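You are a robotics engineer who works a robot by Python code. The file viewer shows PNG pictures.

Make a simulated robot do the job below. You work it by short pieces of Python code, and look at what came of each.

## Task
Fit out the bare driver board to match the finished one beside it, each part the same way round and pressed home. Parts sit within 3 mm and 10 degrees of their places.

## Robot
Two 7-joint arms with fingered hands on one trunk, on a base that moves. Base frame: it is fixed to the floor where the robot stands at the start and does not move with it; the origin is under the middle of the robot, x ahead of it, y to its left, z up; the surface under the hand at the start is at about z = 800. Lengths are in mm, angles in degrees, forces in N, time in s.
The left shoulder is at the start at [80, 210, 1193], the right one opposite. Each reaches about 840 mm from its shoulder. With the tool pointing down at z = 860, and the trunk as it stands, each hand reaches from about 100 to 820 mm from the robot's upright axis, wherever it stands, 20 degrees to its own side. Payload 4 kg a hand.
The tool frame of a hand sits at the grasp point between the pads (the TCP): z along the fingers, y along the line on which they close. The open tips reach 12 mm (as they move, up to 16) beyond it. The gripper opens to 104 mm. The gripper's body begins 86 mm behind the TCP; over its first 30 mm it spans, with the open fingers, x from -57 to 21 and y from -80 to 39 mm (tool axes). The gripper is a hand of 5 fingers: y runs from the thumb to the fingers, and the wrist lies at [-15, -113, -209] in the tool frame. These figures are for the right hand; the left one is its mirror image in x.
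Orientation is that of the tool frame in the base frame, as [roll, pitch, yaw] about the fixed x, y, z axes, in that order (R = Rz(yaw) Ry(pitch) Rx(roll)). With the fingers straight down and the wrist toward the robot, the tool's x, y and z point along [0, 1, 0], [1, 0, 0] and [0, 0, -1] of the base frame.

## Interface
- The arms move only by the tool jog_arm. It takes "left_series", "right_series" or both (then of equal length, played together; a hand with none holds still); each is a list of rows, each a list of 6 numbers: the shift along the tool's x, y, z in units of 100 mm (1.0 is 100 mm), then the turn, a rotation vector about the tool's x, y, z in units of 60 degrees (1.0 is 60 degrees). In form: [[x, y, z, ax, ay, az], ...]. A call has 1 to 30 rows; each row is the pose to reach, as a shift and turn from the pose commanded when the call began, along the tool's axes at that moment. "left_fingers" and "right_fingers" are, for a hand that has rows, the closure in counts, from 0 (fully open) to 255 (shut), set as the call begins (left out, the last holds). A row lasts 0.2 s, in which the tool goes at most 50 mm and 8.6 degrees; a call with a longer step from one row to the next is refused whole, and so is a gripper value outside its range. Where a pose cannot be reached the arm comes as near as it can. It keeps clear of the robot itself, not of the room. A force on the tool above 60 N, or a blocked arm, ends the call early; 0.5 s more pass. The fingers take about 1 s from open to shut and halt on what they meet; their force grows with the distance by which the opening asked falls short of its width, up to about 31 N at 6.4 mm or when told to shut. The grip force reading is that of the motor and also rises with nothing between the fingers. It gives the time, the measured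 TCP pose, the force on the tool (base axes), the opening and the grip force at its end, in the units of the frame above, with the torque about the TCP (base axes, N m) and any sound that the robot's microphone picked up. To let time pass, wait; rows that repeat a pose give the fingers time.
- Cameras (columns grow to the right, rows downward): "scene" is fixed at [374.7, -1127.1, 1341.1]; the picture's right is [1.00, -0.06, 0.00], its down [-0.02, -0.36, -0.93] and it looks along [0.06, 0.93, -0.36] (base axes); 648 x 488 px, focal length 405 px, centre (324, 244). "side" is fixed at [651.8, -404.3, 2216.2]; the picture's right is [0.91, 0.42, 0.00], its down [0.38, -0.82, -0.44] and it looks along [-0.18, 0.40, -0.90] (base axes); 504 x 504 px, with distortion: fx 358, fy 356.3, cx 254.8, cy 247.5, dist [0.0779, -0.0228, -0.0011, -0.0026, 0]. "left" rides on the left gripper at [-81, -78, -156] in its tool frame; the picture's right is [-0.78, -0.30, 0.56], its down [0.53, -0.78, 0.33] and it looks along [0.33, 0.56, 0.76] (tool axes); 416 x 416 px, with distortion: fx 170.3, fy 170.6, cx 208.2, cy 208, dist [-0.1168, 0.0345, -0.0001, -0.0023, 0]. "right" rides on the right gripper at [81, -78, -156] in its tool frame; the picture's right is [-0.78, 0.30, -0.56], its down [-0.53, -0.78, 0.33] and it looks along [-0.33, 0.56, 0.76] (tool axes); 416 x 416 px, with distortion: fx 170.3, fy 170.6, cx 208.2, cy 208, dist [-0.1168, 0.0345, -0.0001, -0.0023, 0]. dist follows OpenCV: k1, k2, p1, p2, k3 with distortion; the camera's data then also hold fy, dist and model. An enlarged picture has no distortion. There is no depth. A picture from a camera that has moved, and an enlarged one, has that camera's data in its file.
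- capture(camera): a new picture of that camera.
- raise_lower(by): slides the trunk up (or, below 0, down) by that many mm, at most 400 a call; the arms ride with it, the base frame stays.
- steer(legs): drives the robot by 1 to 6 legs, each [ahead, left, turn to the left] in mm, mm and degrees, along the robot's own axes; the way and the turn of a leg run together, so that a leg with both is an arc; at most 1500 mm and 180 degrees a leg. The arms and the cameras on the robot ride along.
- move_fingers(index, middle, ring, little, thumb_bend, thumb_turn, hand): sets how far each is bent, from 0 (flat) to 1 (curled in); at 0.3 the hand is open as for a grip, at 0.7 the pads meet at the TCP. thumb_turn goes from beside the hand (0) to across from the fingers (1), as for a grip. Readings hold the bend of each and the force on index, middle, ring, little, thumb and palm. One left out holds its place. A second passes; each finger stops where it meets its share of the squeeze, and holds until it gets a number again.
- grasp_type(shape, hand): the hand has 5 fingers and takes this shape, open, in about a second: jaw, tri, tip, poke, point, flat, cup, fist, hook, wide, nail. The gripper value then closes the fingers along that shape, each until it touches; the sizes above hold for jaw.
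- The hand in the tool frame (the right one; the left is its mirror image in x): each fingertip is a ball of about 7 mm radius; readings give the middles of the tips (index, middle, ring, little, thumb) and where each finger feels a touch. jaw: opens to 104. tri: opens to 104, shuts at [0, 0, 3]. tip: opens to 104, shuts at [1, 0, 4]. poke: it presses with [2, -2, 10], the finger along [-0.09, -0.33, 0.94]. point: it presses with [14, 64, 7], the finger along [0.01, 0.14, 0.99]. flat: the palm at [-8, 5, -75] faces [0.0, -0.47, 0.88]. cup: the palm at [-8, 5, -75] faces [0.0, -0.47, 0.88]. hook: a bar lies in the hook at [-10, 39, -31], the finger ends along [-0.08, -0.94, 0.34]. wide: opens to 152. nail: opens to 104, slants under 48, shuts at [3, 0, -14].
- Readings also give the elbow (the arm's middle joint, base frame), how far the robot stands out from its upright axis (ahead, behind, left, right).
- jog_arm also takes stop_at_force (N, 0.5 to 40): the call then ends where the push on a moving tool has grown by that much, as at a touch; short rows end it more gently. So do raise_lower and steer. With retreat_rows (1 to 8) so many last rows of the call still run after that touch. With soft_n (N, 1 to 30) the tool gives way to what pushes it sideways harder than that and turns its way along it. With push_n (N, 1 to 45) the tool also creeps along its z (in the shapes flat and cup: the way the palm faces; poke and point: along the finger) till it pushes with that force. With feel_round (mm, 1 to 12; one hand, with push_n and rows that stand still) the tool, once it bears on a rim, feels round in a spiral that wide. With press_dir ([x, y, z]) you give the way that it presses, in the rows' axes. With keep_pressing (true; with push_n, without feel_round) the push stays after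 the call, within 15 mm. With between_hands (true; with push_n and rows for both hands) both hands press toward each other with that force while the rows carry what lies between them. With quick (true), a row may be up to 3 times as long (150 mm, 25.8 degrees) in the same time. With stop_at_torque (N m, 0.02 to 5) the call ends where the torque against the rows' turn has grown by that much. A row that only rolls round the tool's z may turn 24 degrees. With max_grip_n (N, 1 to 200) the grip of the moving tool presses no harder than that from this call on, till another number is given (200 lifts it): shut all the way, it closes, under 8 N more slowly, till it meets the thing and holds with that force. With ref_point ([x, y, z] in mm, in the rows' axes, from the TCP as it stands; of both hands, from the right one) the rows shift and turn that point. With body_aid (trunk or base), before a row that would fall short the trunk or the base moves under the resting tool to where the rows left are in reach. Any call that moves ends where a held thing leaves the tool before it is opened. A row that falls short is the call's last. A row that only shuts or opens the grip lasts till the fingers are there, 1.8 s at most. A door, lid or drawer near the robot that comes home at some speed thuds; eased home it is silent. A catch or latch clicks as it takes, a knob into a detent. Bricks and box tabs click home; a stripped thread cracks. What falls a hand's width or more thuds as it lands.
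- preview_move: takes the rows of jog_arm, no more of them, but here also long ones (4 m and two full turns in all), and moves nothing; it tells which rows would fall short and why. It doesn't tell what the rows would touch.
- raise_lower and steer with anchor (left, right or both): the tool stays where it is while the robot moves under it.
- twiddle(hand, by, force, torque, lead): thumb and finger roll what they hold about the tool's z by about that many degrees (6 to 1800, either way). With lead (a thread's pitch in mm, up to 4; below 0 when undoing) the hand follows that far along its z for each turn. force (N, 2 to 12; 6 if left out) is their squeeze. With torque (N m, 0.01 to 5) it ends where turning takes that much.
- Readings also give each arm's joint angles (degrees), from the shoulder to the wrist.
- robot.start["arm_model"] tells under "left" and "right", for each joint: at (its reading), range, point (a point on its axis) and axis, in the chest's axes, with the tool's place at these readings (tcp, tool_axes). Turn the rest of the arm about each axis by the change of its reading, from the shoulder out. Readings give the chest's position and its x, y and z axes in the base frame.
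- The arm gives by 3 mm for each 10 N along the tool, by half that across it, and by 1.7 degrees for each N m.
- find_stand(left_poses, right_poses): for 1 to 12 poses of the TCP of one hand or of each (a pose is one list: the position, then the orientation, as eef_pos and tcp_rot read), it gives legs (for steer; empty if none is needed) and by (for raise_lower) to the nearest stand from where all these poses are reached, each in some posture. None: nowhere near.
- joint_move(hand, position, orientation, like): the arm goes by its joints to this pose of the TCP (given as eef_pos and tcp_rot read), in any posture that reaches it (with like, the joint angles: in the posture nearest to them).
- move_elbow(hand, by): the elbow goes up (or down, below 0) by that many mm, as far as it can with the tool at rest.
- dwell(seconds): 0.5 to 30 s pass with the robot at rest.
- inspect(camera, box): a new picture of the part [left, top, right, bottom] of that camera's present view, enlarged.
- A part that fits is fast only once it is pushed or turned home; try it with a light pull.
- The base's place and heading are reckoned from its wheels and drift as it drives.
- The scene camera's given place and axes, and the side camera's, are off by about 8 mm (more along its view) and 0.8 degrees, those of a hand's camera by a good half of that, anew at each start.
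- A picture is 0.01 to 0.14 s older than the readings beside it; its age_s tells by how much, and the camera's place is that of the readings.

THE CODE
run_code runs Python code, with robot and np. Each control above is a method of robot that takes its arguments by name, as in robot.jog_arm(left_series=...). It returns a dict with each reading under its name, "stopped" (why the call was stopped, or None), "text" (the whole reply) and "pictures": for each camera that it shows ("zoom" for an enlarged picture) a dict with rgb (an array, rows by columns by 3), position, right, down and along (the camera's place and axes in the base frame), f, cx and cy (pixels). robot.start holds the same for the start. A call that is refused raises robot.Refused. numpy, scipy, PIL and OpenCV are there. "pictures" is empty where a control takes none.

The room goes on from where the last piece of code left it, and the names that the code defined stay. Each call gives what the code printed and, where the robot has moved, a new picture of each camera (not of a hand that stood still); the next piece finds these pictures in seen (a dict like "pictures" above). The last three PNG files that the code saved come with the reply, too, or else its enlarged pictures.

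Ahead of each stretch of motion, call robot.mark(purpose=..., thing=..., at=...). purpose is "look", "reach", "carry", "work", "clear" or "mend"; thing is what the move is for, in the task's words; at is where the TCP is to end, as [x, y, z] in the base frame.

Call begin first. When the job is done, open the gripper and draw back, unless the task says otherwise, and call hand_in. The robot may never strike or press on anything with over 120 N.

Request:
begin()

```text
The code runs in /workdir/runs/start0.
time: 0.0
left_eef_pos: [545.1, 172.3, 1064.0]
left_tcp_rot: [-179.9, 0.0, 90.0]
left_force: [-0.6, -0.8, -0.8]
left_wrist_torque: [0.01, -0.02, -0.01]
left_gripper_width: 103.5
left_gripper_force: 0.0
left_shape: jaw
left_bend: [0.3, 0.3, 0.3, 0.3, 0.3, 0.97]
left_finger forces: [0.0, 0.1, 0.0, 0.1, 0.1, 0.0]
left_fingertips: [[-5.6, 57.9, 3.0], [11.5, 59.4, 4.5], [28.5, 59.9, 0.2], [43.2, 57.1, -19.3], [0.3, -58.3, 2.2]]
left_joint angles: [-7.4, 53.7, 4.6, 99.2, -6.4, -115.5, -1.3]
left_elbow: [306.9, 177.6, 1000.4]
right_eef_pos: [526.8, -205.7, 1040.0]
right_tcp_rot: [-179.9, 0.0, 90.1]
right_force: [0.0, 0.0, -0.5]
right_wrist_torque: [-0.03, 0.03, 0.02]
right_gripper_width: 103.8
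right_gripper_force: 0.0
right_shape: jaw
right_bend: [0.3, 0.3, 0.3, 0.3, 0.3, 0.97]
right_finger forces: [0.0, 0.1, 0.0, 0.1, 0.0, 0.1]
right_fingertips: [[6.4, 57.7, 2.7], [-11.4, 58.9, 4.4], [-28.5, 59.1, -1.0], [-42.5, 56.3, -19.0], [-0.7, -59.3, 1.5]]
right_joint angles: [6.1, 47.8, -5.0, 104.7, 5.1, -115.1, 2.3]
right_elbow: [289.0, -233.4, 975.7]
trunk travel left (down, up): [-568.0, 272.0]
robot x, y, heading: [0.9, 0.5, -0.1]
stands out: [621.0, 270.0, 282.0, 281.0]
chest position: [1.6, -0.3, 1193.4]
chest axes: [[1.0, 0.0, -0.003], [0.0, 1.0, 0.0002], [0.003, -0.0002, 1.0]]
at 0 s; pictures: scene, right, left, side
```

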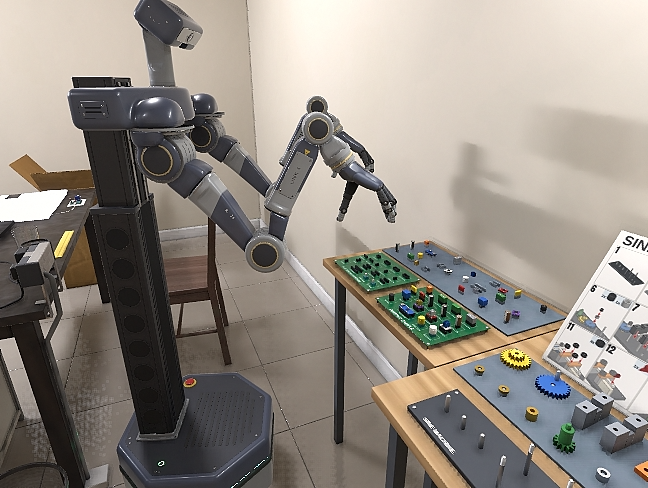

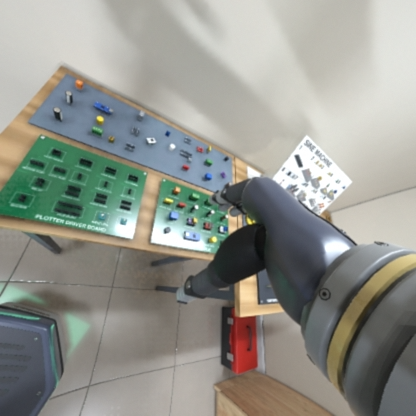

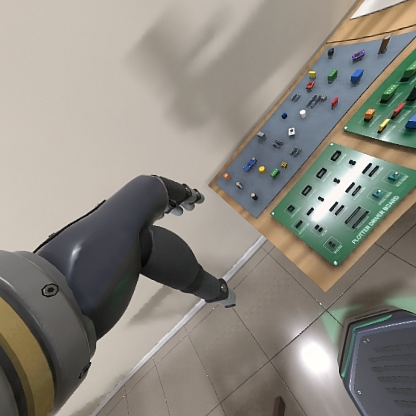

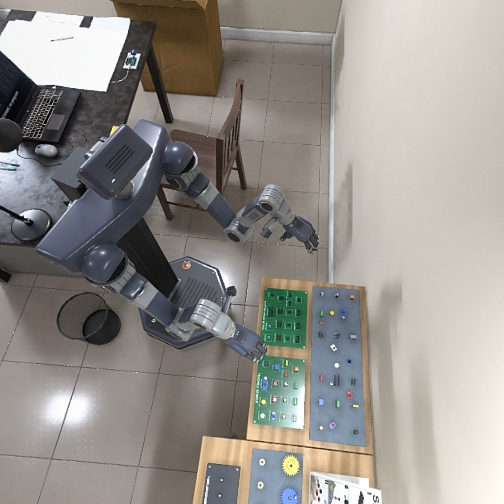

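```python
import numpy as np
from PIL import Image
print(robot.start.keys())
print(robot.start['arm_model'])
for k,v in robot.start['pictures'].items():
    print(k,{a:b for a,b in v.items() if a!='rgb'})
r=robot.inspect(camera='side',box=[245,275,375,445])
print(r['text']); 
z=r['pictures']['zoom']; print(z['rgb'].shape,{a:b for a,b in z.items() if a!='rgb'})
r=robot.inspect(camera='scene',box=[320,230,570,360])
z=r['pictures']['zoom']; print(z['rgb'].shape,{a:b for a,b in z.items() if a!='rgb'})
```

```text
dict_keys(['stopped', 'text', 'time', 'left_eef_pos', 'left_tcp_rot', 'left_force', 'left_wrist_torque', 'left_gripper_width', 'left_gripper_force', 'left_shape', 'left_bend', 'left_finger forces', 'left_fingertips', 'left_joint angles', 'left_elbow', 'right_eef_pos', 'right_tcp_rot', 'right_force', 'right_wrist_torque', 'right_gripper_width', 'right_gripper_force', 'right_shape', 'right_bend', 'right_finger forces', 'right_fingertips', 'right_joint angles', 'right_elbow', 'trunk travel left (down, up)', 'robot x, y, heading', 'stands out', 'chest position', 'chest axes', 'pictures', 'arm_model'])
{'left': {'at': [-7.36, 53.69, 4.6, 99.23, -6.37, -115.52, -1.3], 'range': [[-107.0, 107.0], [-66.0, 124.0], [-147.0, 147.0], [2.0, 147.0], [-164.0, 164.0], [-115.0, 115.0], [-172.0, 172.0]], 'point': [[76.3, 210.2, 70.3], [76.5, 210.2, 0.3], [148.5, 200.9, -52.8], [304.9, 179.1, -192.7], [331.1, 183.1, -98.3], [424.3, 187.3, 83.1], [466.7, 187.3, 27.4]], 'axis': [[-0.003, 0.0002, 1.0], [-0.1281, -0.9918, -0.0002], [-0.801, 0.1033, 0.5897], [-0.0808, -0.9946, 0.0646], [-0.4571, -0.0206, -0.8892], [0.018, -0.9997, 0.0139], [-0.6056, 0.0002, 0.7958]], 'slides': [False, False, False, False, False, False, False], 'tcp': [538.8, 172.3, -125.6], 'tool_axes': [[0.0, 1.0, -0.0002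], [1.0, 0.0, 0.0048], [0.0048, -0.0002, -1.0]]}, 'right': {'at': [6.06, 47.8, -5.03, 104.71, 5.08, -115.11, 2.29], 'range': [[-107.0, 107.0], [-66.0, 124.0], [-147.0, 147.0], [2.0, 147.0], [-164.0, 164.0], [-115.0, 115.0], [-172.0, 172.0]], 'point': [[76.3, -209.8, 70.4], [76.5, -209.8, 0.4], [142.9, -216.8, -59.9], [284.6, -233.6, -215.3], [311.3, -228.7, -121.1], [405.8, -221.4, 59.6], [448.2, -221.4, 3.9]], 'axis': [[0.003, -0.0002, -1.0], [-0.1055, -0.9944, -0.0001], [0.7387, -0.0783, -0.6695], [-0.0468, -0.9968, 0.065], [0.4628, 0.036, 0.8857], [0.0318, -0.9992, 0.024], [0.6057, 0.0002, -0.7957]], 'slides': [False, False, False, False, False, False, False], 'tcp': [520.3, -206.3, -149.0], 'tool_axes': [[0.0, 1.0, 0.0002], [1.0, 0.0, 0.0049], [0.0049, 0.0002, -1.0]]}}
scene {'position': array([  374.7, -1127.1,  1341.1]), 'right': array([ 0.9979, -0.0643,  0.    ]), 'down': array([-0.0233, -0.361 , -0.9323]), 'along': array([ 0.06  ,  0.9303, -0.3618]), 'f': 405.4, 'cx': 324.0, 'cy': 244.0, 'age_s': 0.038}
right {'position': array([ 448.4, -125.4, 1195.6]), 'right': array([ 0.2961, -0.7768,  0.5559]), 'down': array([-0.7771, -0.5343, -0.3326]), 'along': array([ 0.5554, -0.3335, -0.7618]), 'f': 170.3, 'cx': 208.2, 'cy': 208.0, 'fy': 170.6, 'dist': array([-1.168e-01,  3.450e-02, -1.000e-04, -2.300e-03,  0.000e+00]), 'model': 'radial', 'age_s': 0.033}
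left {'position': array([ 466.6,   92.2, 1219.4]), 'right': array([-0.2975, -0.7766, -0.5553]), 'down': array([-0.7768,  0.5351, -0.332 ]), 'along': array([ 0.555 ,  0.3325, -0.7625]), 'f': 170.3, 'cx': 208.2, 'cy': 208.0, 'fy': 170.6, 'dist': array([-1.168e-01,  3.450e-02, -1.000e-04, -2.300e-03,  0.000e+00]), 'model': 'radial', 'age_s': 0.038}
side {'position': array([ 651.8, -404.3, 2216.2]), 'right': array([0.9077, 0.4197, 0.    ]), 'down': array([ 0.3775, -0.8163, -0.4373]), 'along': array([-0.1835,  0.3969, -0.8993]), 'f': 358.0, 'cx': 254.8, 'cy': 247.5, 'fy': 356.3, 'dist': array([ 0.0779, -0.0228, -0.0011, -0.0026,  0.    ]), 'model': 'radial', 'age_s': 0.05}
3.01 times; it has an f, cx and cy of its own
(504, 504, 3) {'position': array([ 651.8, -404.3, 2216.2]), 'right': array([0.9077, 0.4197, 0.    ]), 'down': array([ 0.3775, -0.8163, -0.4373]), 'along': array([-0.1835,  0.3969, -0.8993]), 'f': 1079.3, 'cx': 86.6, 'cy': -83.0, 'age_s': 0.05}
(488, 648, 3) {'position': array([  374.7, -1127.1,  1341.1]), 'right': array([ 0.9979, -0.0643,  0.    ]), 'down': array([-0.0233, -0.361 , -0.9323]), 'along': array([ 0.06  ,  0.9303, -0.3618]), 'f': 1050.7, 'cx': 10.4, 'cy': 111.8, 'age_s': 0.038}
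at 0 s; pictures: 002_zoom.png, 003_zoom.png
```

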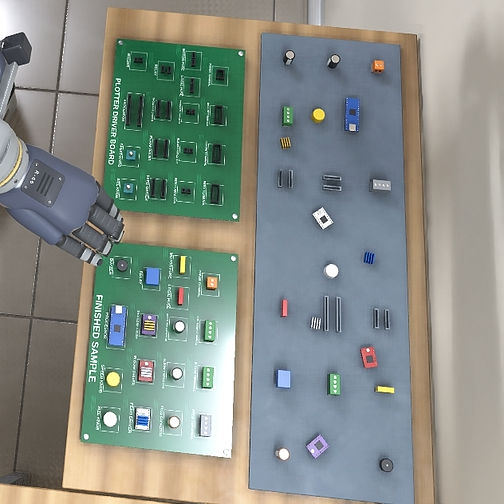

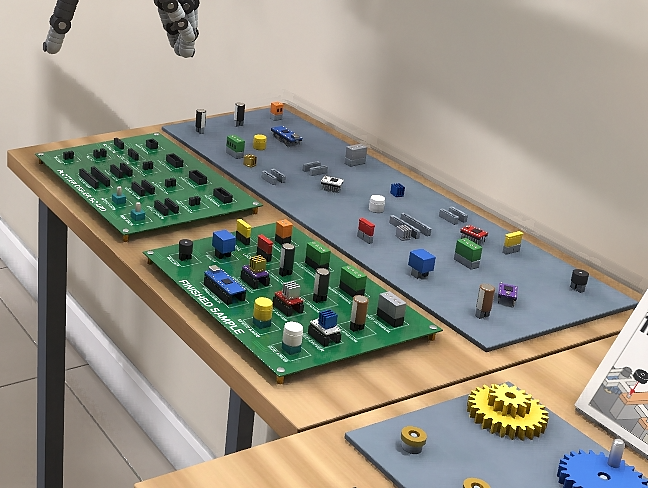

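```python
Z={}
def insp(cam,box,name=None):
    r=robot.inspect(camera=cam,box=box); z=r['pictures']['zoom']
    if name: Z[name]=z
    return z
insp('side',[250,350,334,434],'s_fin')
insp('side',[255,278,339,362],'s_bare')
insp('side',[295,280,379,364],'s_mat1')
```

```text
at 0 s; pictures: 004_zoom.png, 005_zoom.png, 006_zoom.png
```

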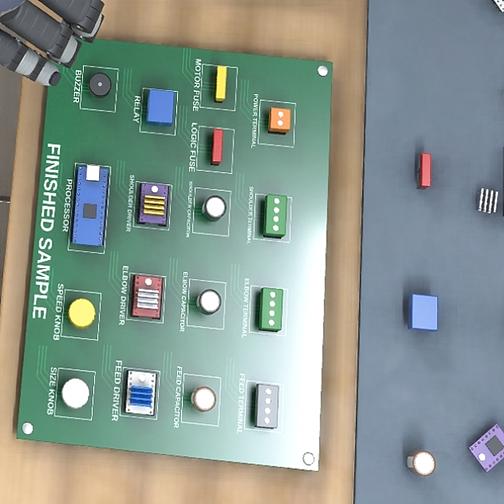

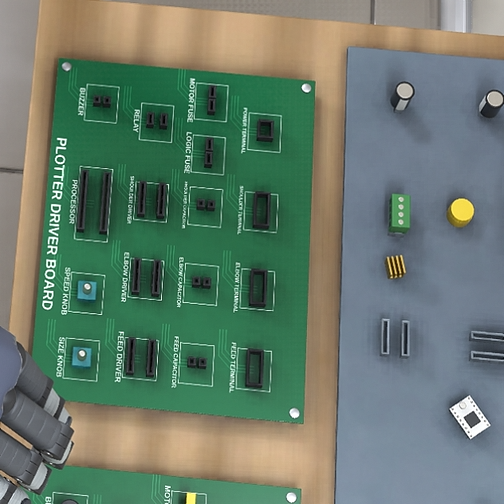

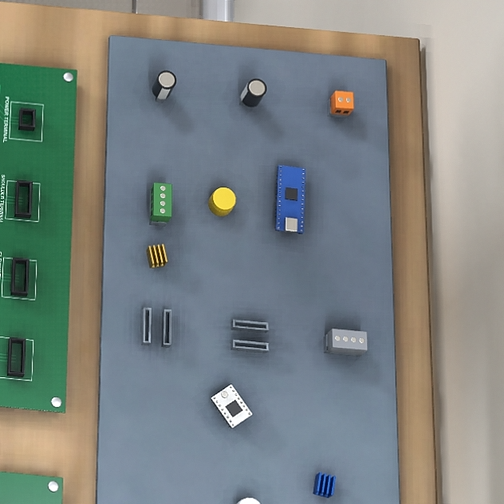

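```python
insp('side',[295,362,379,446],'s_mat2')
insp('scene',[378,275,486,356],'c_fin')
insp('scene',[328,235,436,316],'c_bare')
```

```text
at 0 s; pictures: 007_zoom.png, 008_zoom.png, 009_zoom.png
```

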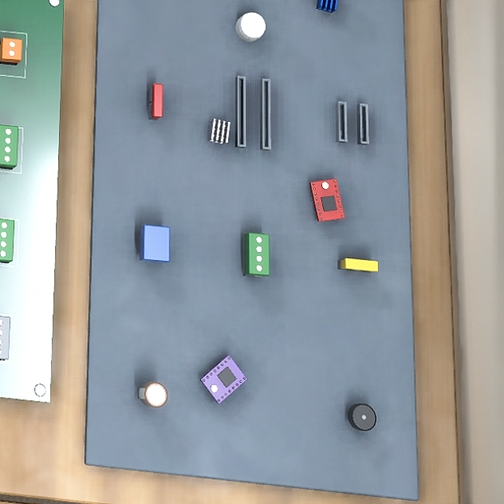

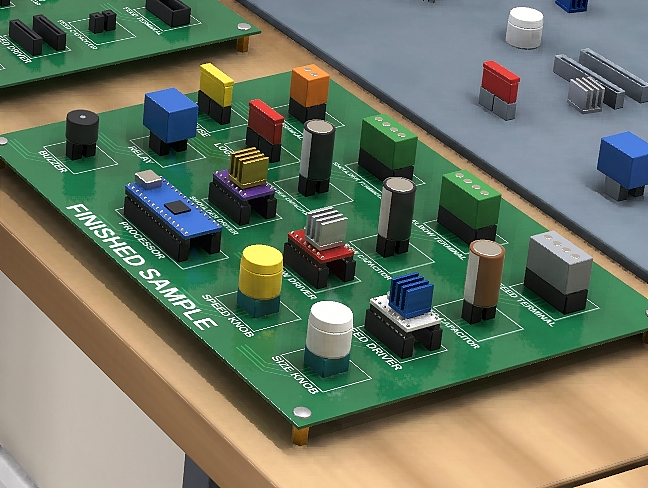

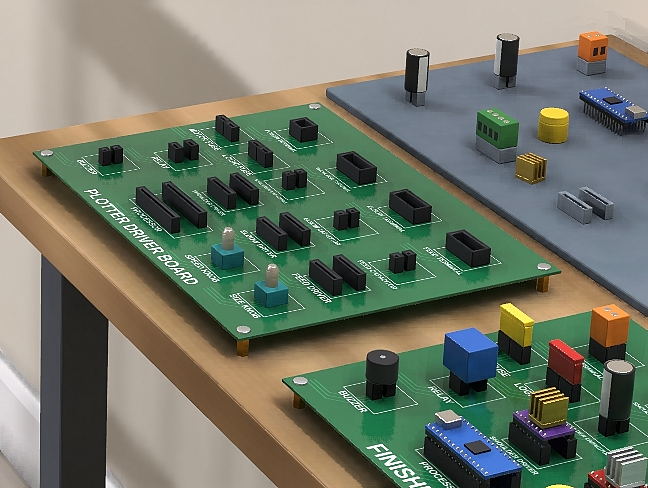

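```python
import time, os
print(os.getcwd())
insp('scene',[385,232,493,313],'c_mat1')
insp('scene',[450,270,558,351],'c_mat2')
insp('scene',[420,250,528,331],'c_mat3')
```

```text
/workdir/runs/start0
at 0 s; pictures: 010_zoom.png, 011_zoom.png, 012_zoom.png
```

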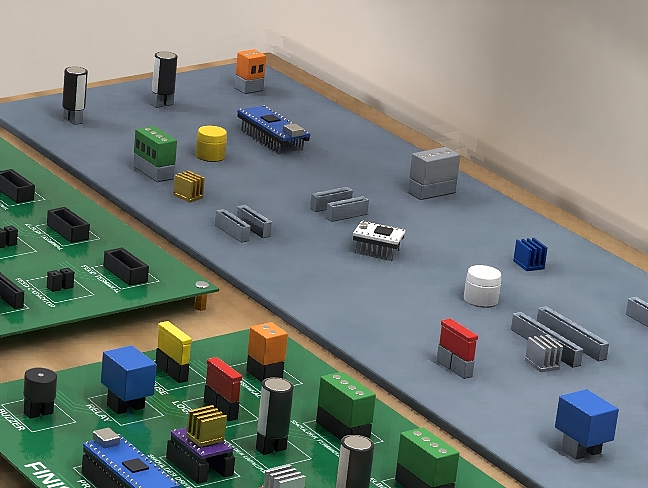

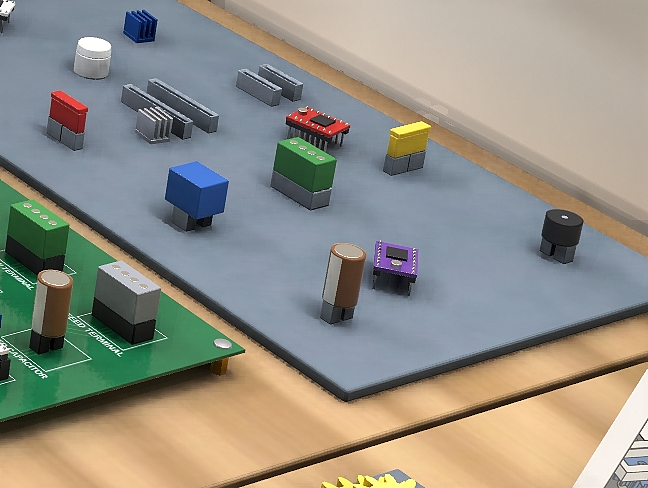

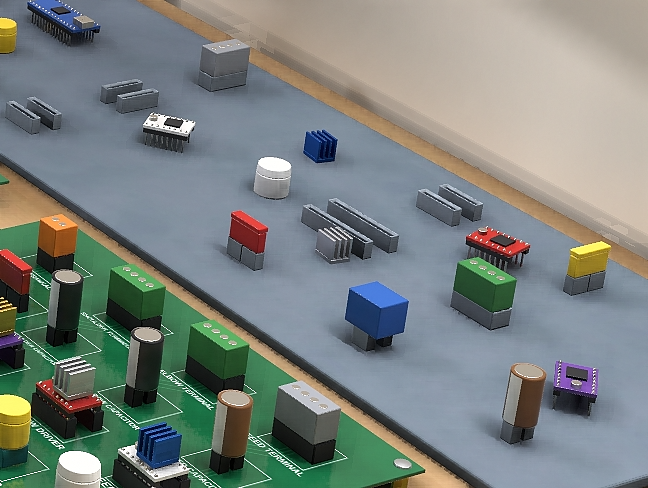

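```python
insp('right',[0,110,150,260],'r_bare')
insp('right',[145,170,235,260],'r_fin')
insp('left',[265,135,415,285],'l_bare')
```

```text
at 0 s; pictures: 013_zoom.png, 014_zoom.png, 015_zoom.png
```

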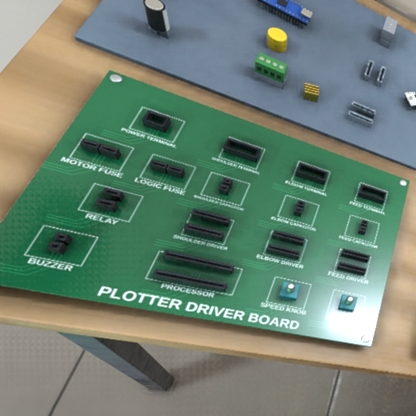

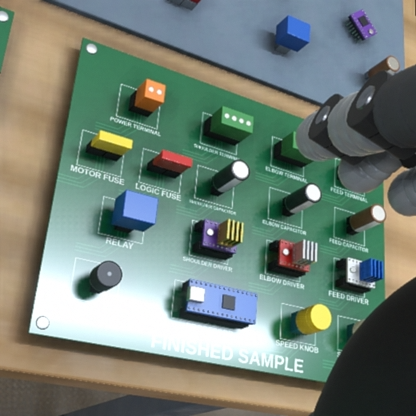

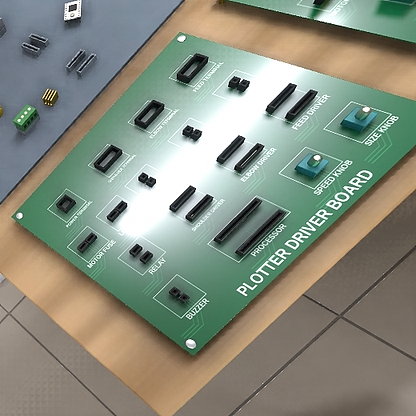

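```python
lib = r'''
import numpy as np, cv2, pickle, os
from PIL import Image, ImageDraw
from scipy.spatial.transform import Rotation as Rot
from scipy.optimize import least_squares
def camR(c): 
    M=np.array([c['right'],c['down'],c['along']],float).T
    u,s,vt=np.linalg.svd(M); return u@vt
def mosaic(robot,cam,box,mag=6.0):
    W0,H0={'scene':(648,488),'side':(504,504),'left':(416,416),'right':(416,416)}[cam]
    tw,th=W0/mag,H0/mag
    l,t,r,b=box
    nx=max(1,int(np.ceil((r-l-tw)/(tw*0.8)))+1); ny=max(1,int(np.ceil((b-t-th)/(th*0.8)))+1)
    xs=np.linspace(l,r-tw,nx) if nx>1 else [ (l+r-tw)/2 ]
    ys=np.linspace(t,b-th,ny) if ny>1 else [ (t+b-th)/2 ]
    tiles=[]
    for y in ys:
        for x in xs:
            x=min(max(x,0),W0-tw); y=min(max(y,0),H0-th)
            z=robot.inspect(camera=cam,box=[int(round(x)),int(round(y)),int(round(x))+int(round(tw)),int(round(y))+int(round(th))])['pictures']['zoom']
            tiles.append(z)
    f=float(np.median([z['f'] for z in tiles]))
    ex=[]
    for z in tiles:
        h,w=z['rgb'].shape[:2]
        ex.append([(-z['cx'])/z['f']*f,(-z['cy'])/z['f']*f,(w-z['cx'])/z['f']*f,(h-z['cy'])/z['f']*f])
    ex=np.array(ex); x0,y0=np.floor(ex[:,0].min()),np.floor(ex[:,1].min()); x1,y1=ex[:,2].max(),ex[:,3].max()
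    W,H=int(x1-x0),int(y1-y0)
    acc=np.zeros((H,W,3),np.float32); wt=np.zeros((H,W),np.float32)
    for z in tiles:
        h,w=z['rgb'].shape[:2]; s=f/z['f']
        # continuous coords (pixel i covers i..i+1)
        A=np.array([[s,0,s*(0.5-z['cx'])-x0-0.5],[0,s,s*(0.5-z['cy'])-y0-0.5]])
        wx=np.minimum(np.arange(w)+1,w-np.arange(w)); wy=np.minimum(np.arange(h)+1,h-np.arange(h))
        ww=(np.minimum(wx[None,:],40)*np.minimum(wy[:,None],40)).astype(np.float32)**2
        im=cv2.warpAffine(z['rgb'].astype(np.float32),A,(W,H),flags=cv2.INTER_CUBIC,borderMode=cv2.BORDER_CONSTANT)
        w2=cv2.warpAffine(ww,A,(W,H),flags=cv2.INTER_LINEAR)
        acc+=im*w2[...,None]; wt+=w2
    out=np.clip(acc/np.maximum(wt,1e-6)[...,None],0,255).astype(np.uint8)
    z=tiles[0]
    return dict(rgb=out,position=np.array(z['position']),right=np.array(z['right']),down=np.array(z['down']),along=np.array(z['along']),f=f,cx=-x0,cy=-y0,cam=cam,tiles=[(t['f'],t['cx'],t['cy']) for t in tiles])
def save(im,name):
    if isinstance(im,dict): im=im['rgb']
    Image.fromarray(im).save(name)
'''
open('/workdir/lib.py','w').write(lib); exec(lib)
t0=time.time()
V={}
V['side0']=mosaic(robot,'side',[245,275,378,448])
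V['scene0']=mosaic(robot,'scene',[322,230,570,356])
print(time.time()-t0, V['side0']['rgb'].shape, V['scene0']['rgb'].shape, V['side0']['tiles'])
save(V['side0'],'side0.png'); save(V['scene0'],'scene0.png')
```

```text
7.260671615600586 (1032, 800, 3) (758, 1488, 3) [(2151.4, 58.9, -165.5), (2153.5, -233.8, -165.4), (2157.6, 58.6, -434.6), (2165.8, -235.4, -436.2), (2165.8, 58.4, -696.7), (2172.1, -234.6, -698.0)]
at 0 s; pictures: side0.png, scene0.png
```

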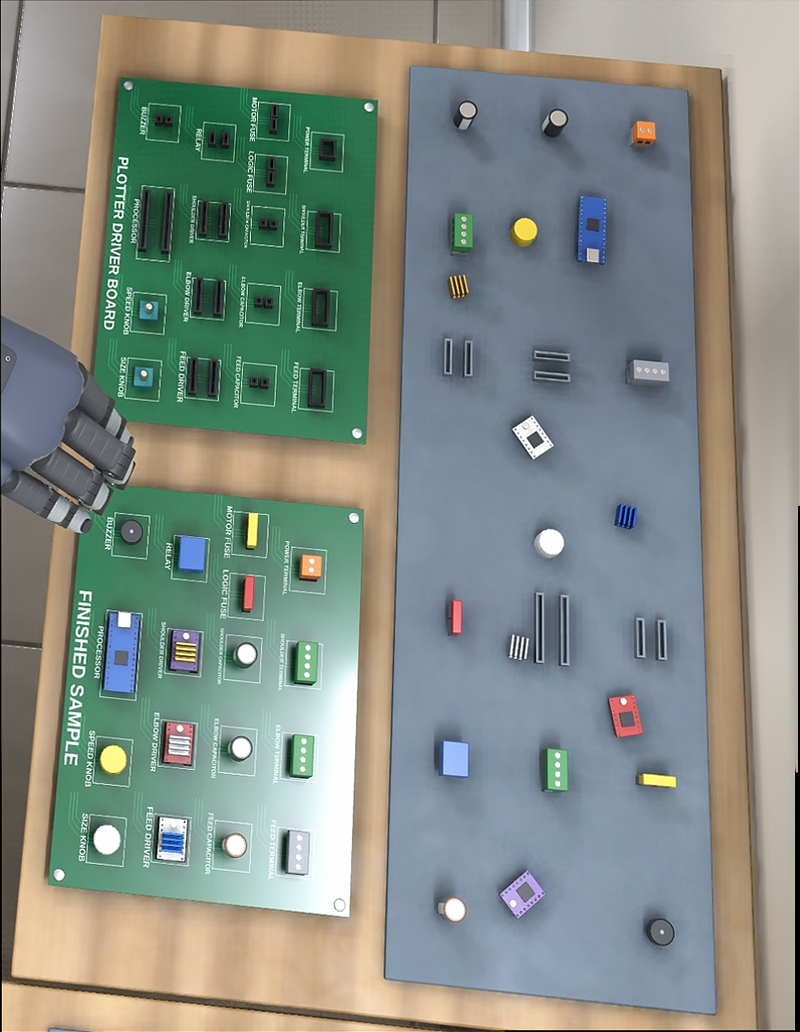

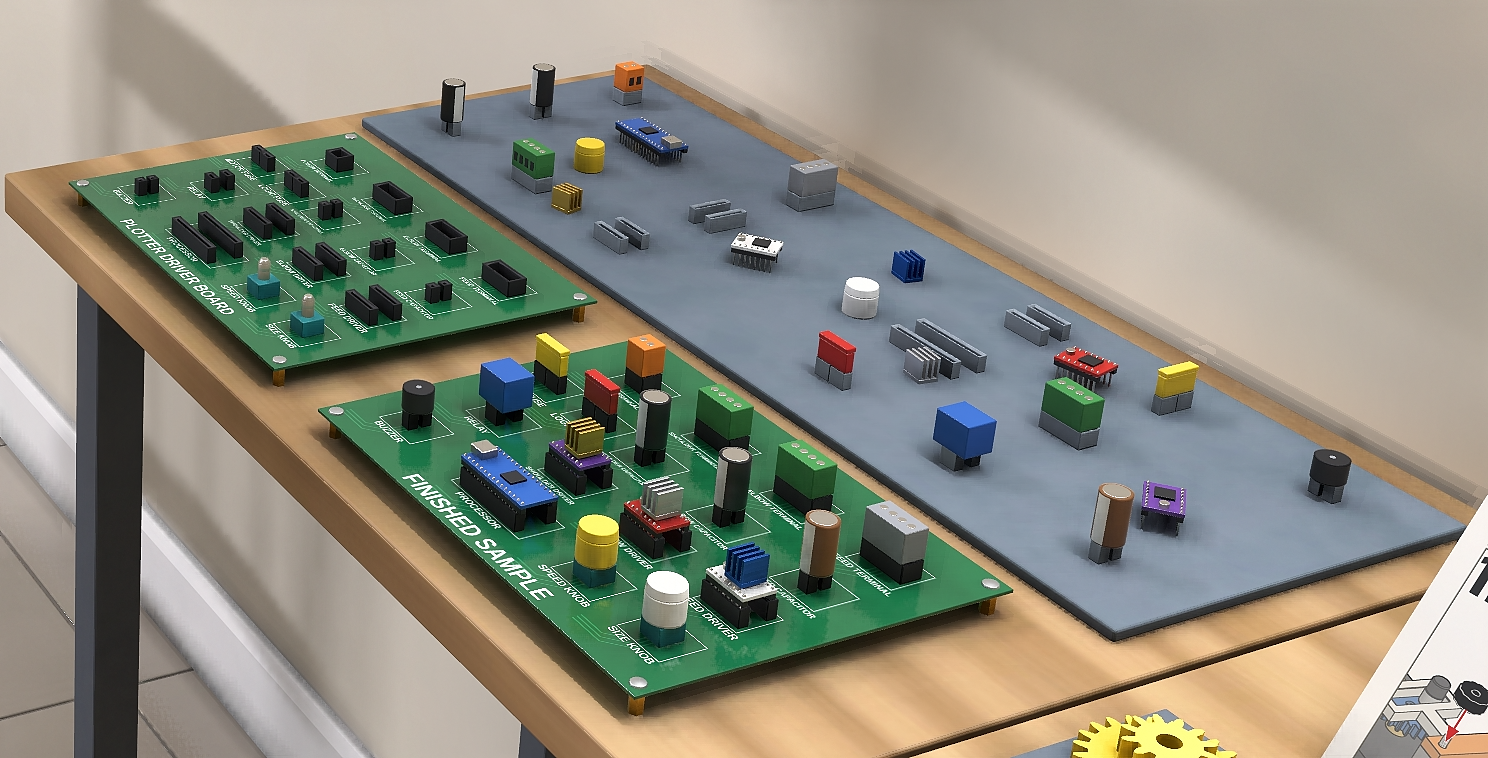

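```python
t0=time.time()
V['right0']=mosaic(robot,'right',[0,60,240,262],mag=5)
V['left0']=mosaic(robot,'left',[210,25,416,275],mag=5)
print(time.time()-t0, V['right0']['rgb'].shape, V['left0']['rgb'].shape)
save(V['right0'],'right0.png'); save(V['left0'],'left0.png')
pickle.dump(V,open('/workdir/V.pkl','wb'))
```

```text
9.8363196849823 (987, 1164, 3) (1203, 1001, 3)
at 0 s; pictures: right0.png, left0.png
```

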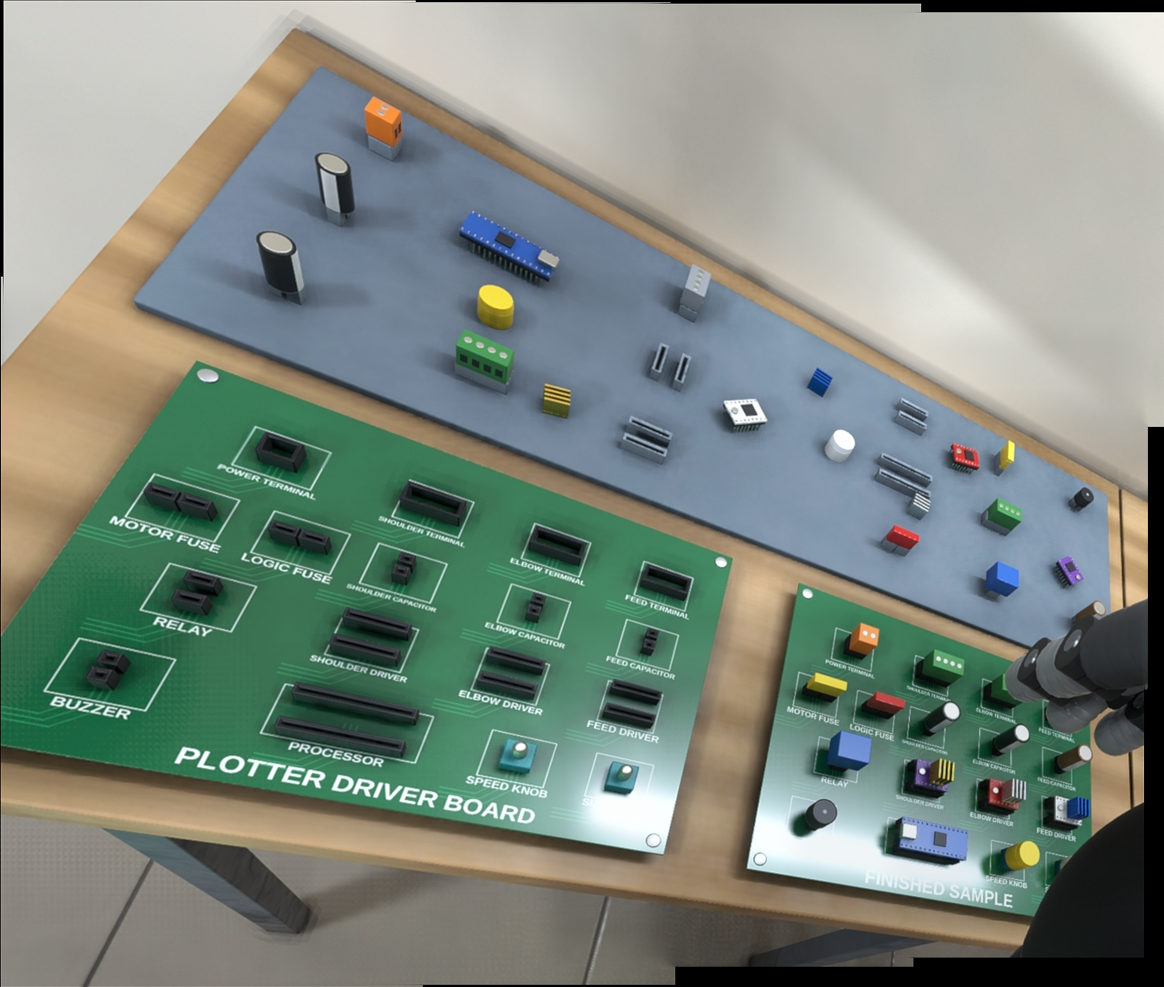

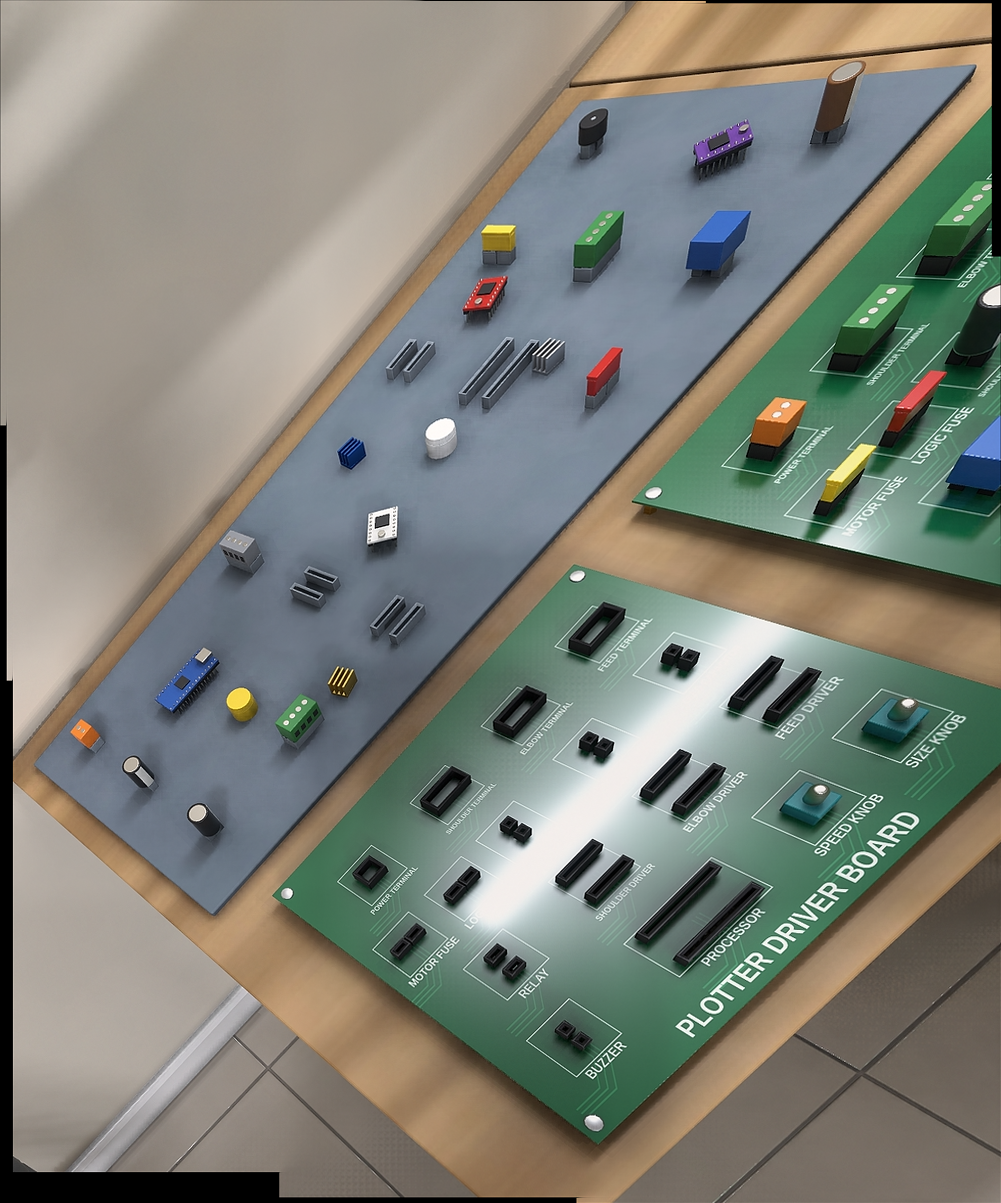

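```python
obs={
'B_TL':dict(side0=(370,106),scene0=(350,136),right0=(208,375),left0=(286,893)),
'B_TR':dict(side0=(357,433),scene0=(580,296),right0=(721,562),left0=(577,575)),
'B_BR':dict(scene0=(279,359),right0=(653,840)),
'B_BL':dict(side0=(128,86),scene0=(82,183),left0=(593,1123)),
'F_TL':dict(side0=(354,517),right0=(807,593),left0=(654,492)),
'F_TR':dict(side0=(339,905),scene0=(990,583)),
'F_BR':dict(side0=(59,874),scene0=(638,682)),
'F_BL':dict(scene0=(336,411),right0=(759,859)),
'M_NL':dict(side0=(411,66),scene0=(362,118),right0=(135,299),left0=(215,913)),
'M_FL':dict(side0=(688,89),right0=(320,68),left0=(36,766)),
'M_NR':dict(side0=(385,978),scene0=(1115,633),left0=(975,66)),
'M_FR':dict(side0=(716,1014),left0=(581,100)),
'cap1':dict(side0=(468,110),scene0=(453,83),right0=(276,242),left0=(198,813)),
'cap2':dict(side0=(557,117),scene0=(543,67),right0=(332,163),left0=(132,767)),
'cap3':dict(side0=(455,909),scene0=(1115,491),left0=(847,73),right0=(1096,608)),
'buz':dict(side0=(662,932),scene0=(1332,457)),
'fcap1':dict(side0=(246,652),scene0=(655,397),right0=(950,711)),
'fcap2':dict(side0=(241,747),scene0=(735,455),right0=(1021,733)),
'fcap3':dict(side0=(235,844),scene0=(823,518),right0=(1084,751)),
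'fbuz':dict(side0=(132,530),scene0=(418,387),right0=(824,811)),
}
def crops(items,S=6,half=22,cols=8,name='crops.png'):
    ims=[]
    for lab,v,(u,w) in items:
        im=V[v]['rgb']; 
        A=np.array([[S,0,half*S-S*(u-0.5)-0.5],[0,S,half*S-S*(w-0.5)-0.5]],float)
        c=cv2.warpAffine(im,A,(2*half*S,2*half*S),flags=cv2.INTER_CUBIC)
        c=np.ascontiguousarray(c); m=half*S
        cv2.drawMarker(c,(m,m),(255,0,0),cv2.MARKER_CROSS,9,1)
        cv2.putText(c,lab,(2,12),0,0.4,(255,255,0),1)
        ims.append(c)
    while len(ims)%cols: ims.append(np.zeros_like(ims[0]))
    g=np.vstack([np.hstack(ims[i:i+cols]) for i in range(0,len(ims),cols)])
    save(g,name)
items=[(k+' '+v,v,p) for k,d in obs.items() for v,p in d.items()]
crops(items,S=5,half=16,cols=10)
```

```text
at 0 s; pictures: crops.png
```

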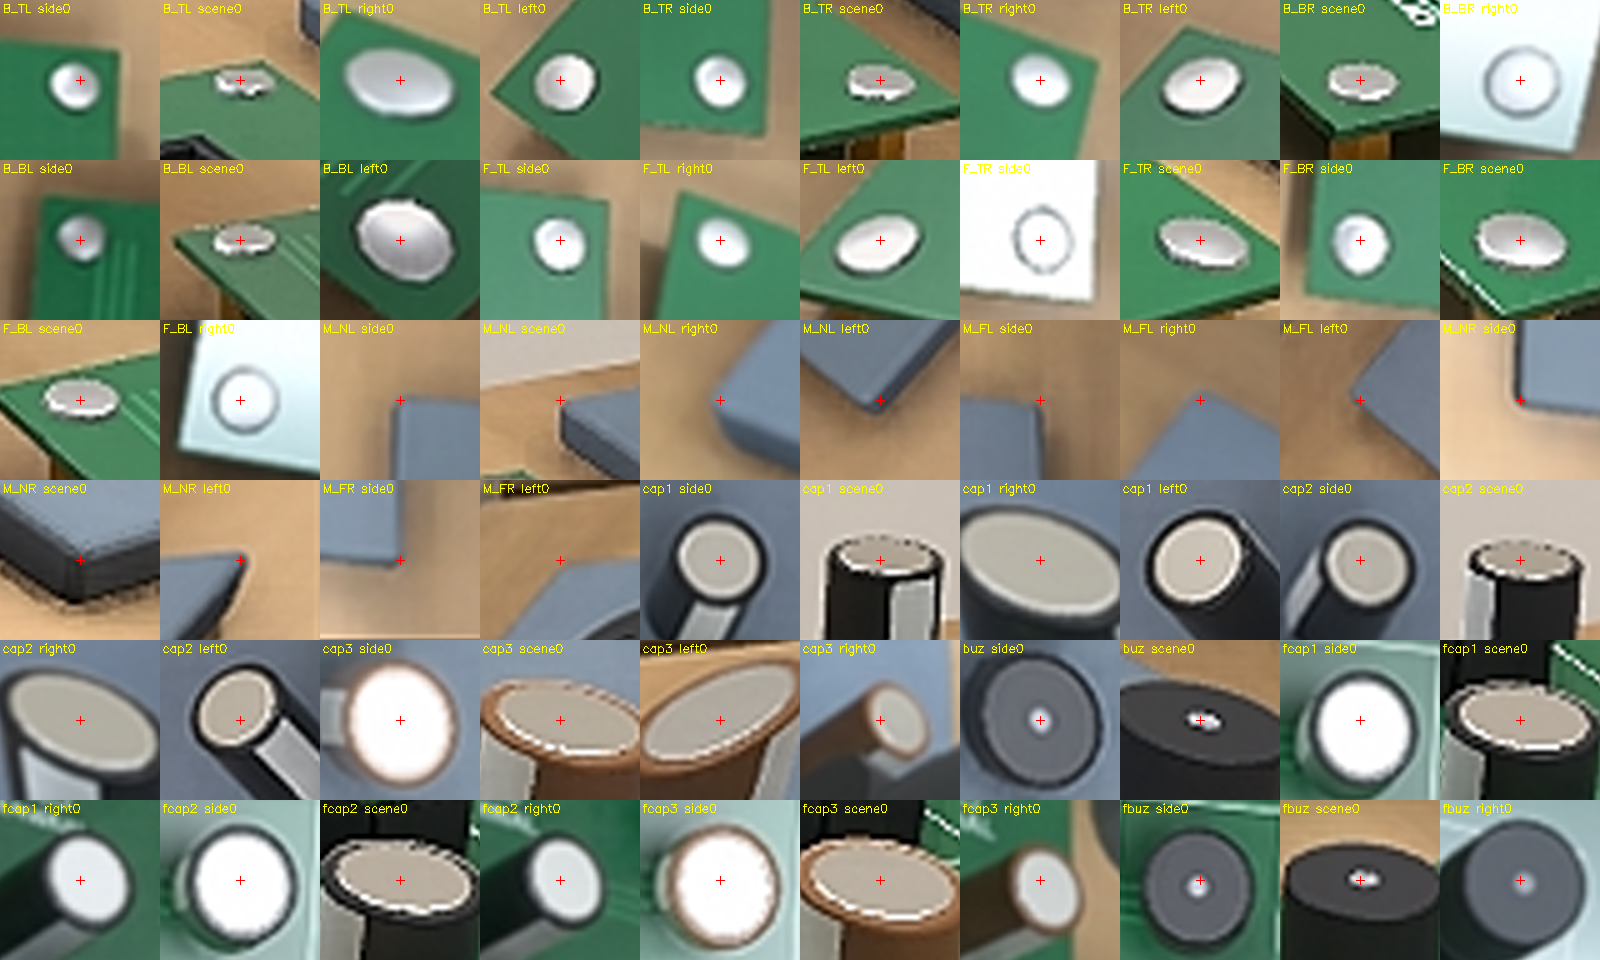

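```python
cen=[(75,86),(245,81),(399,82),(566,82),(720,81),(881,81),(1041,81),(1202,85),(1362,82),(1522,82),
(81,239),(244,240),(405,240),(560,244),(723,243),(878,244),(1043,239),(1204,242),(1361,244),(1521,241),
(82,399),(246,401),(400,399),(561,404),(713,400),(878,407),(1041,403),(1203,392),(1352,397),(1521,404),
(80,560),(248,553),(400,567),(562,567),(718,559),(885,555),(1043,562),(1197,559),(1367,566),(1526,560),
(83,722),(238,709),(401,723),(568,717),(718,714),(897,719),(1040,720),(1204,719),(1361,729),(1526,717),
(88,881),(243,887),(403,879),(566,880),(725,887),(883,880),(1047,889),(1198,887),(1364,879),(1526,883)]
OBS={}
for i,((lab,v,p),c) in enumerate(zip(items,cen)):
    k=lab.split()[0]; dx=(c[0]-(i%10*160+80))/5; dy=(c[1]-(i//10*160+80))/5
    OBS.setdefault(k,{})[v]=(p[0]+dx,p[1]+dy)
lib2=r'''
CAL={c:np.zeros(6) for c in ['scene','side','left','right']}
def pose(v,cal=None):
    c=V[v] if isinstance(v,str) else v
    d=(CAL if cal is None else cal)[c['cam']]
    R=camR(c); p=np.array(c['position'],float)
    R2=R@Rot.from_rotvec(np.radians(d[3:])).as_matrix(); p2=p+R@d[:3]
    if 'adj' in c:
        a=c['adj']; p2=p2+a[:3]; R2=Rot.from_rotvec(np.radians(a[3:])).as_matrix()@R2
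    return p2,R2
def proj(v,X,cal=None):
    c=V[v] if isinstance(v,str) else v
    p,R=pose(c,cal); q=(np.asarray(X,float)-p)@R
    return np.stack([c['cx']+c['f']*q[...,0]/q[...,2],c['cy']+c['f']*q[...,1]/q[...,2]],-1)
def ray(v,uv,cal=None):
    c=V[v] if isinstance(v,str) else v
    p,R=pose(c,cal); d=R@np.array([(uv[0]-c['cx'])/c['f'],(uv[1]-c['cy'])/c['f'],1]); return p,d/np.linalg.norm(d)
def onz(v,uv,z):
    p,d=ray(v,uv); return p+d*(z-p[2])/d[2]
def tri(o):
    A=np.zeros((3,3)); b=np.zeros(3)
    for v,uv in o.items():
        p,d=ray(v,uv); M=np.eye(3)-np.outer(d,d); A+=M; b+=M@p
    X=np.linalg.solve(A,b)
    s=least_squares(lambda X:np.concatenate([proj(v,X)-uv for v,uv in o.items()]),X)
    return s.x
def ortho(v,x0,x1,y0,y1,z,s=4):
    # picture seen from above: up = +x, left = +y
    c=V[v] if isinstance(v,str) else v
    xs=x1-(np.arange(int((x1-x0)*s))+0.5)/s; ys=y1-(np.arange(int((y1-y0)*s))+0.5)/s
    X=np.stack(np.broadcast_arrays(xs[:,None],ys[None,:],z),-1)
    uv=(proj(c,X)-0.5).astype(np.float32)
    return cv2.remap(c['rgb'],uv[...,0],uv[...,1],cv2.INTER_CUBIC)
'''
open('/workdir/lib2.py','w').write(lib2); exec(lib2)
names=list(OBS); cams=['scene','side','left','right']
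X0=np.array([tri(OBS[k]) for k in names])
def res(x):
    cal={c:x[6*i:6*i+6] for i,c in enumerate(cams)}; X=x[24:].reshape(-1,3); r=[]
    for k,P in zip(names,X):
        for v,uv in OBS[k].items(): r.append((proj(v,P,cal)-uv)/(0.7 if k[0]=='M' else 0.35))
    for c in cams:
        s=1 if c in('scene','side') else 0.55
        r.append(cal[c]/(s*np.array([5,5,8,.5,.5,.5])))
    P=dict(zip(names,X)); zs=np.array([P[k][2] for k in names if k[:2] in('B_','F_')]); r.append((zs-zs.mean())/0.1)
    zs=np.array([P[k][2] for k in names if k[:2] in('M_',)]); r.append((zs-zs.mean())/0.1)
    return np.concatenate(r)
s=least_squares(res,np.r_[np.zeros(24),X0.ravel()])
for i,c in enumerate(cams): CAL[c]=s.x[6*i:6*i+6]; print(c,CAL[c].round(2))
PT=dict(zip(names,s.x[24:].reshape(-1,3)))
for k in names: print(k,PT[k].round(1),{v:(proj(v,PT[k])-uv).round(1).tolist() for v,uv in OBS[k].items()})
C=np.linalg.inv(s.jac.T@s.jac); print(np.sqrt(np.diag(C))[:27].round(2))
```

```text
scene [-8.07  3.71  2.29 -0.25  0.07  0.29]
side [ 1.28 -3.83  1.08 -0.12 -0.22  0.53]
left [ 0.26 -2.03  4.98 -0.22  0.24  0.13]
right [ 1.34 -0.27 -2.92  0.55  0.11 -0.58]
B_TL [637.5 112.1 812.8] {'side0': [-0.0, 0.1], 'scene0': [-0.1, -0.1], 'right0': [0.0, -0.1], 'left0': [0.0, -0.0]}
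B_TR [708.  -94.1 812.8] {'side0': [0.1, 0.2], 'scene0': [-0.0, 0.1], 'right0': [-0.2, -0.0], 'left0': [-0.0, -0.0]}
B_BR [ 552.9 -147.1  812.8] {'scene0': [-0.1, 0.0], 'right0': [0.1, -0.1]}
B_BL [482.2  59.  812.8] {'side0': [-0.0, -0.2], 'scene0': [0.1, -0.0], 'left0': [0.1, -0.1]}
F_TL [ 724.9 -143.3  812.8] {'side0': [-0.1, 0.1], 'right0': [-0.1, 0.1], 'left0': [-0.1, -0.0]}
F_TR [ 795.4 -349.5  812.8] {'side0': [0.1, 0.2], 'scene0': [-0.1, -0.1]}
F_BR [ 640.3 -402.5  812.8] {'side0': [-0.0, -0.1], 'scene0': [0.0, 0.1]}
F_BL [ 569.7 -196.4  812.8] {'scene0': [-0.1, 0.0], 'right0': [0.1, -0.1]}
M_NL [652.9 154.6 805.2] {'side0': [-0.3, -0.0], 'scene0': [-0.0, 0.2], 'right0': [-0.0, 1.3], 'left0': [-1.8, -0.3]}
M_FL [831.8 216.1 805.2] {'side0': [-0.3, 0.5], 'right0': [-0.4, -0.3], 'left0': [0.0, -0.6]}
M_NR [ 833.9 -374.   805.2] {'side0': [0.1, 0.0], 'scene0': [0.3, -0.8], 'left0': [0.5, 0.3]}
M_FR [1012.9 -313.   805.2] {'side0': [0.3, 0.2], 'left0': [0.4, 0.6]}
cap1 [698.4 128.6 837. ] {'side0': [0.2, 0.1], 'scene0': [0.2, -0.1], 'right0': [-0.2, -0.0], 'left0': [0.3, 0.2]}
cap2 [755.2 148.1 836.7] {'side0': [-0.1, -0.2], 'scene0': [-0.0, 0.1], 'right0': [0.2, -0.1], 'left0': [0.0, 0.2]}
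cap3 [ 853.7 -325.2  836.9] {'side0': [-0.0, -0.2], 'scene0': [-0.0, 0.1], 'left0': [-0.1, -0.2], 'right0': [0.0, 0.1]}
buz [ 967.2 -286.5  824.7] {'side0': [-0.0, -0.0], 'scene0': [0.0, 0.0]}
fcap1 [ 693.1 -248.3  843.2] {'side0': [0.3, 0.1], 'scene0': [-0.4, 0.1], 'right0': [0.3, -0.2]}
fcap2 [ 710.  -297.5  843.1] {'side0': [-0.3, -0.3], 'scene0': [0.3, 0.0], 'right0': [0.0, 0.1]}
fcap3 [ 726.9 -346.6  843.2] {'side0': [0.0, 0.0], 'scene0': [-0.0, 0.0], 'right0': [0.0, -0.0]}
fbuz [ 602.1 -210.7  831.2] {'side0': [-0.1, 0.1], 'scene0': [0.2, -0.1], 'right0': [-0.2, 0.1]}
[3.02 2.75 5.29 0.04 0.14 0.07 3.29 3.25 5.41 0.12 0.13 0.15 2.03 2.
 2.53 0.11 0.11 0.11 1.95 1.87 2.37 0.12 0.09 0.12 2.5  2.26 3.29]
at 0 s; pictures: none, as the robot has not moved
```

```python
uu=(PT['B_TL']-PT['B_BL'])+(PT['B_TR']-PT['B_BR'])+(PT['F_TL']-PT['F_BL'])+(PT['F_TR']-PT['F_BR'])
ww=(PT['B_TL']-PT['F_TR'])+(PT['B_BL']-PT['F_BR'])
print(np.degrees(np.arctan2(uu[1],uu[0])),np.degrees(np.arctan2(ww[1],ww[0]))-90)
TH=np.arctan2(ww[1],ww[0])-np.pi/2
def Rz(a): return np.array([[np.cos(a),-np.sin(a),0],[np.sin(a),np.cos(a),0],[0,0,1]])
O0=np.mean([PT[k] for k in['B_TL','B_TR','B_BL','B_BR']],0); O0[2]=0
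RT0=Rz(TH)
def toT0(X): return (np.asarray(X)-O0)@RT0
for k in names: print(k,toT0(PT[k]).round(2))
# re-express all start views in the table frame
VT={}
for v in ['side0','scene0','left0','right0']:
    p,R=pose(v); c=V[v]; R=RT0.T@R
    VT[v]=dict(rgb=c['rgb'],position=toT0(p),right=R[:,0],down=R[:,1],along=R[:,2],f=c['f'],cx=c['cx'],cy=c['cy'],cam='none')
CAL['none']=np.zeros(6)
for v in VT: V['T'+v]=VT[v]
print('robot axis in table frame',toT0([0,0,0]))
im=ortho('Tside0',-110,320,-440,150,822,2.5); save(im,'o1.png')
```

```text
18.870565076940387 18.895138579930475
B_TL [ 82.03 108.92 812.76]
B_TR [  82.   -109.02  812.79]
B_BR [ -81.97 -108.9   812.77]
B_BL [-82.07 108.99 812.76]
F_TL [  81.98 -161.02  812.79]
F_TR [  81.94 -378.9   812.76]
F_BR [ -81.98 -378.87  812.78]
F_BL [ -82.02 -160.96  812.77]
M_NL [110.36 144.18 805.22]
M_FL [299.55 144.39 805.18]
M_NR [ 110.47 -414.56  805.16]
M_FR [ 299.51 -414.86  805.21]
cap1 [144.97 104.81 836.98]
cap2 [205.03 104.93 836.7 ]
cap3 [ 144.96 -374.84  836.87]
buz [ 264.94 -374.94  824.66]
fcap1 [  17.93 -250.06  843.2 ]
fcap2 [  18.   -302.06  843.08]
fcap3 [  18.05 -353.95  843.23]
fbuz [ -55.96 -185.04  831.16]
robot axis in table frame [-557.40981139  209.31428777    0.        ]
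at 0 s; pictures: o1.png
```

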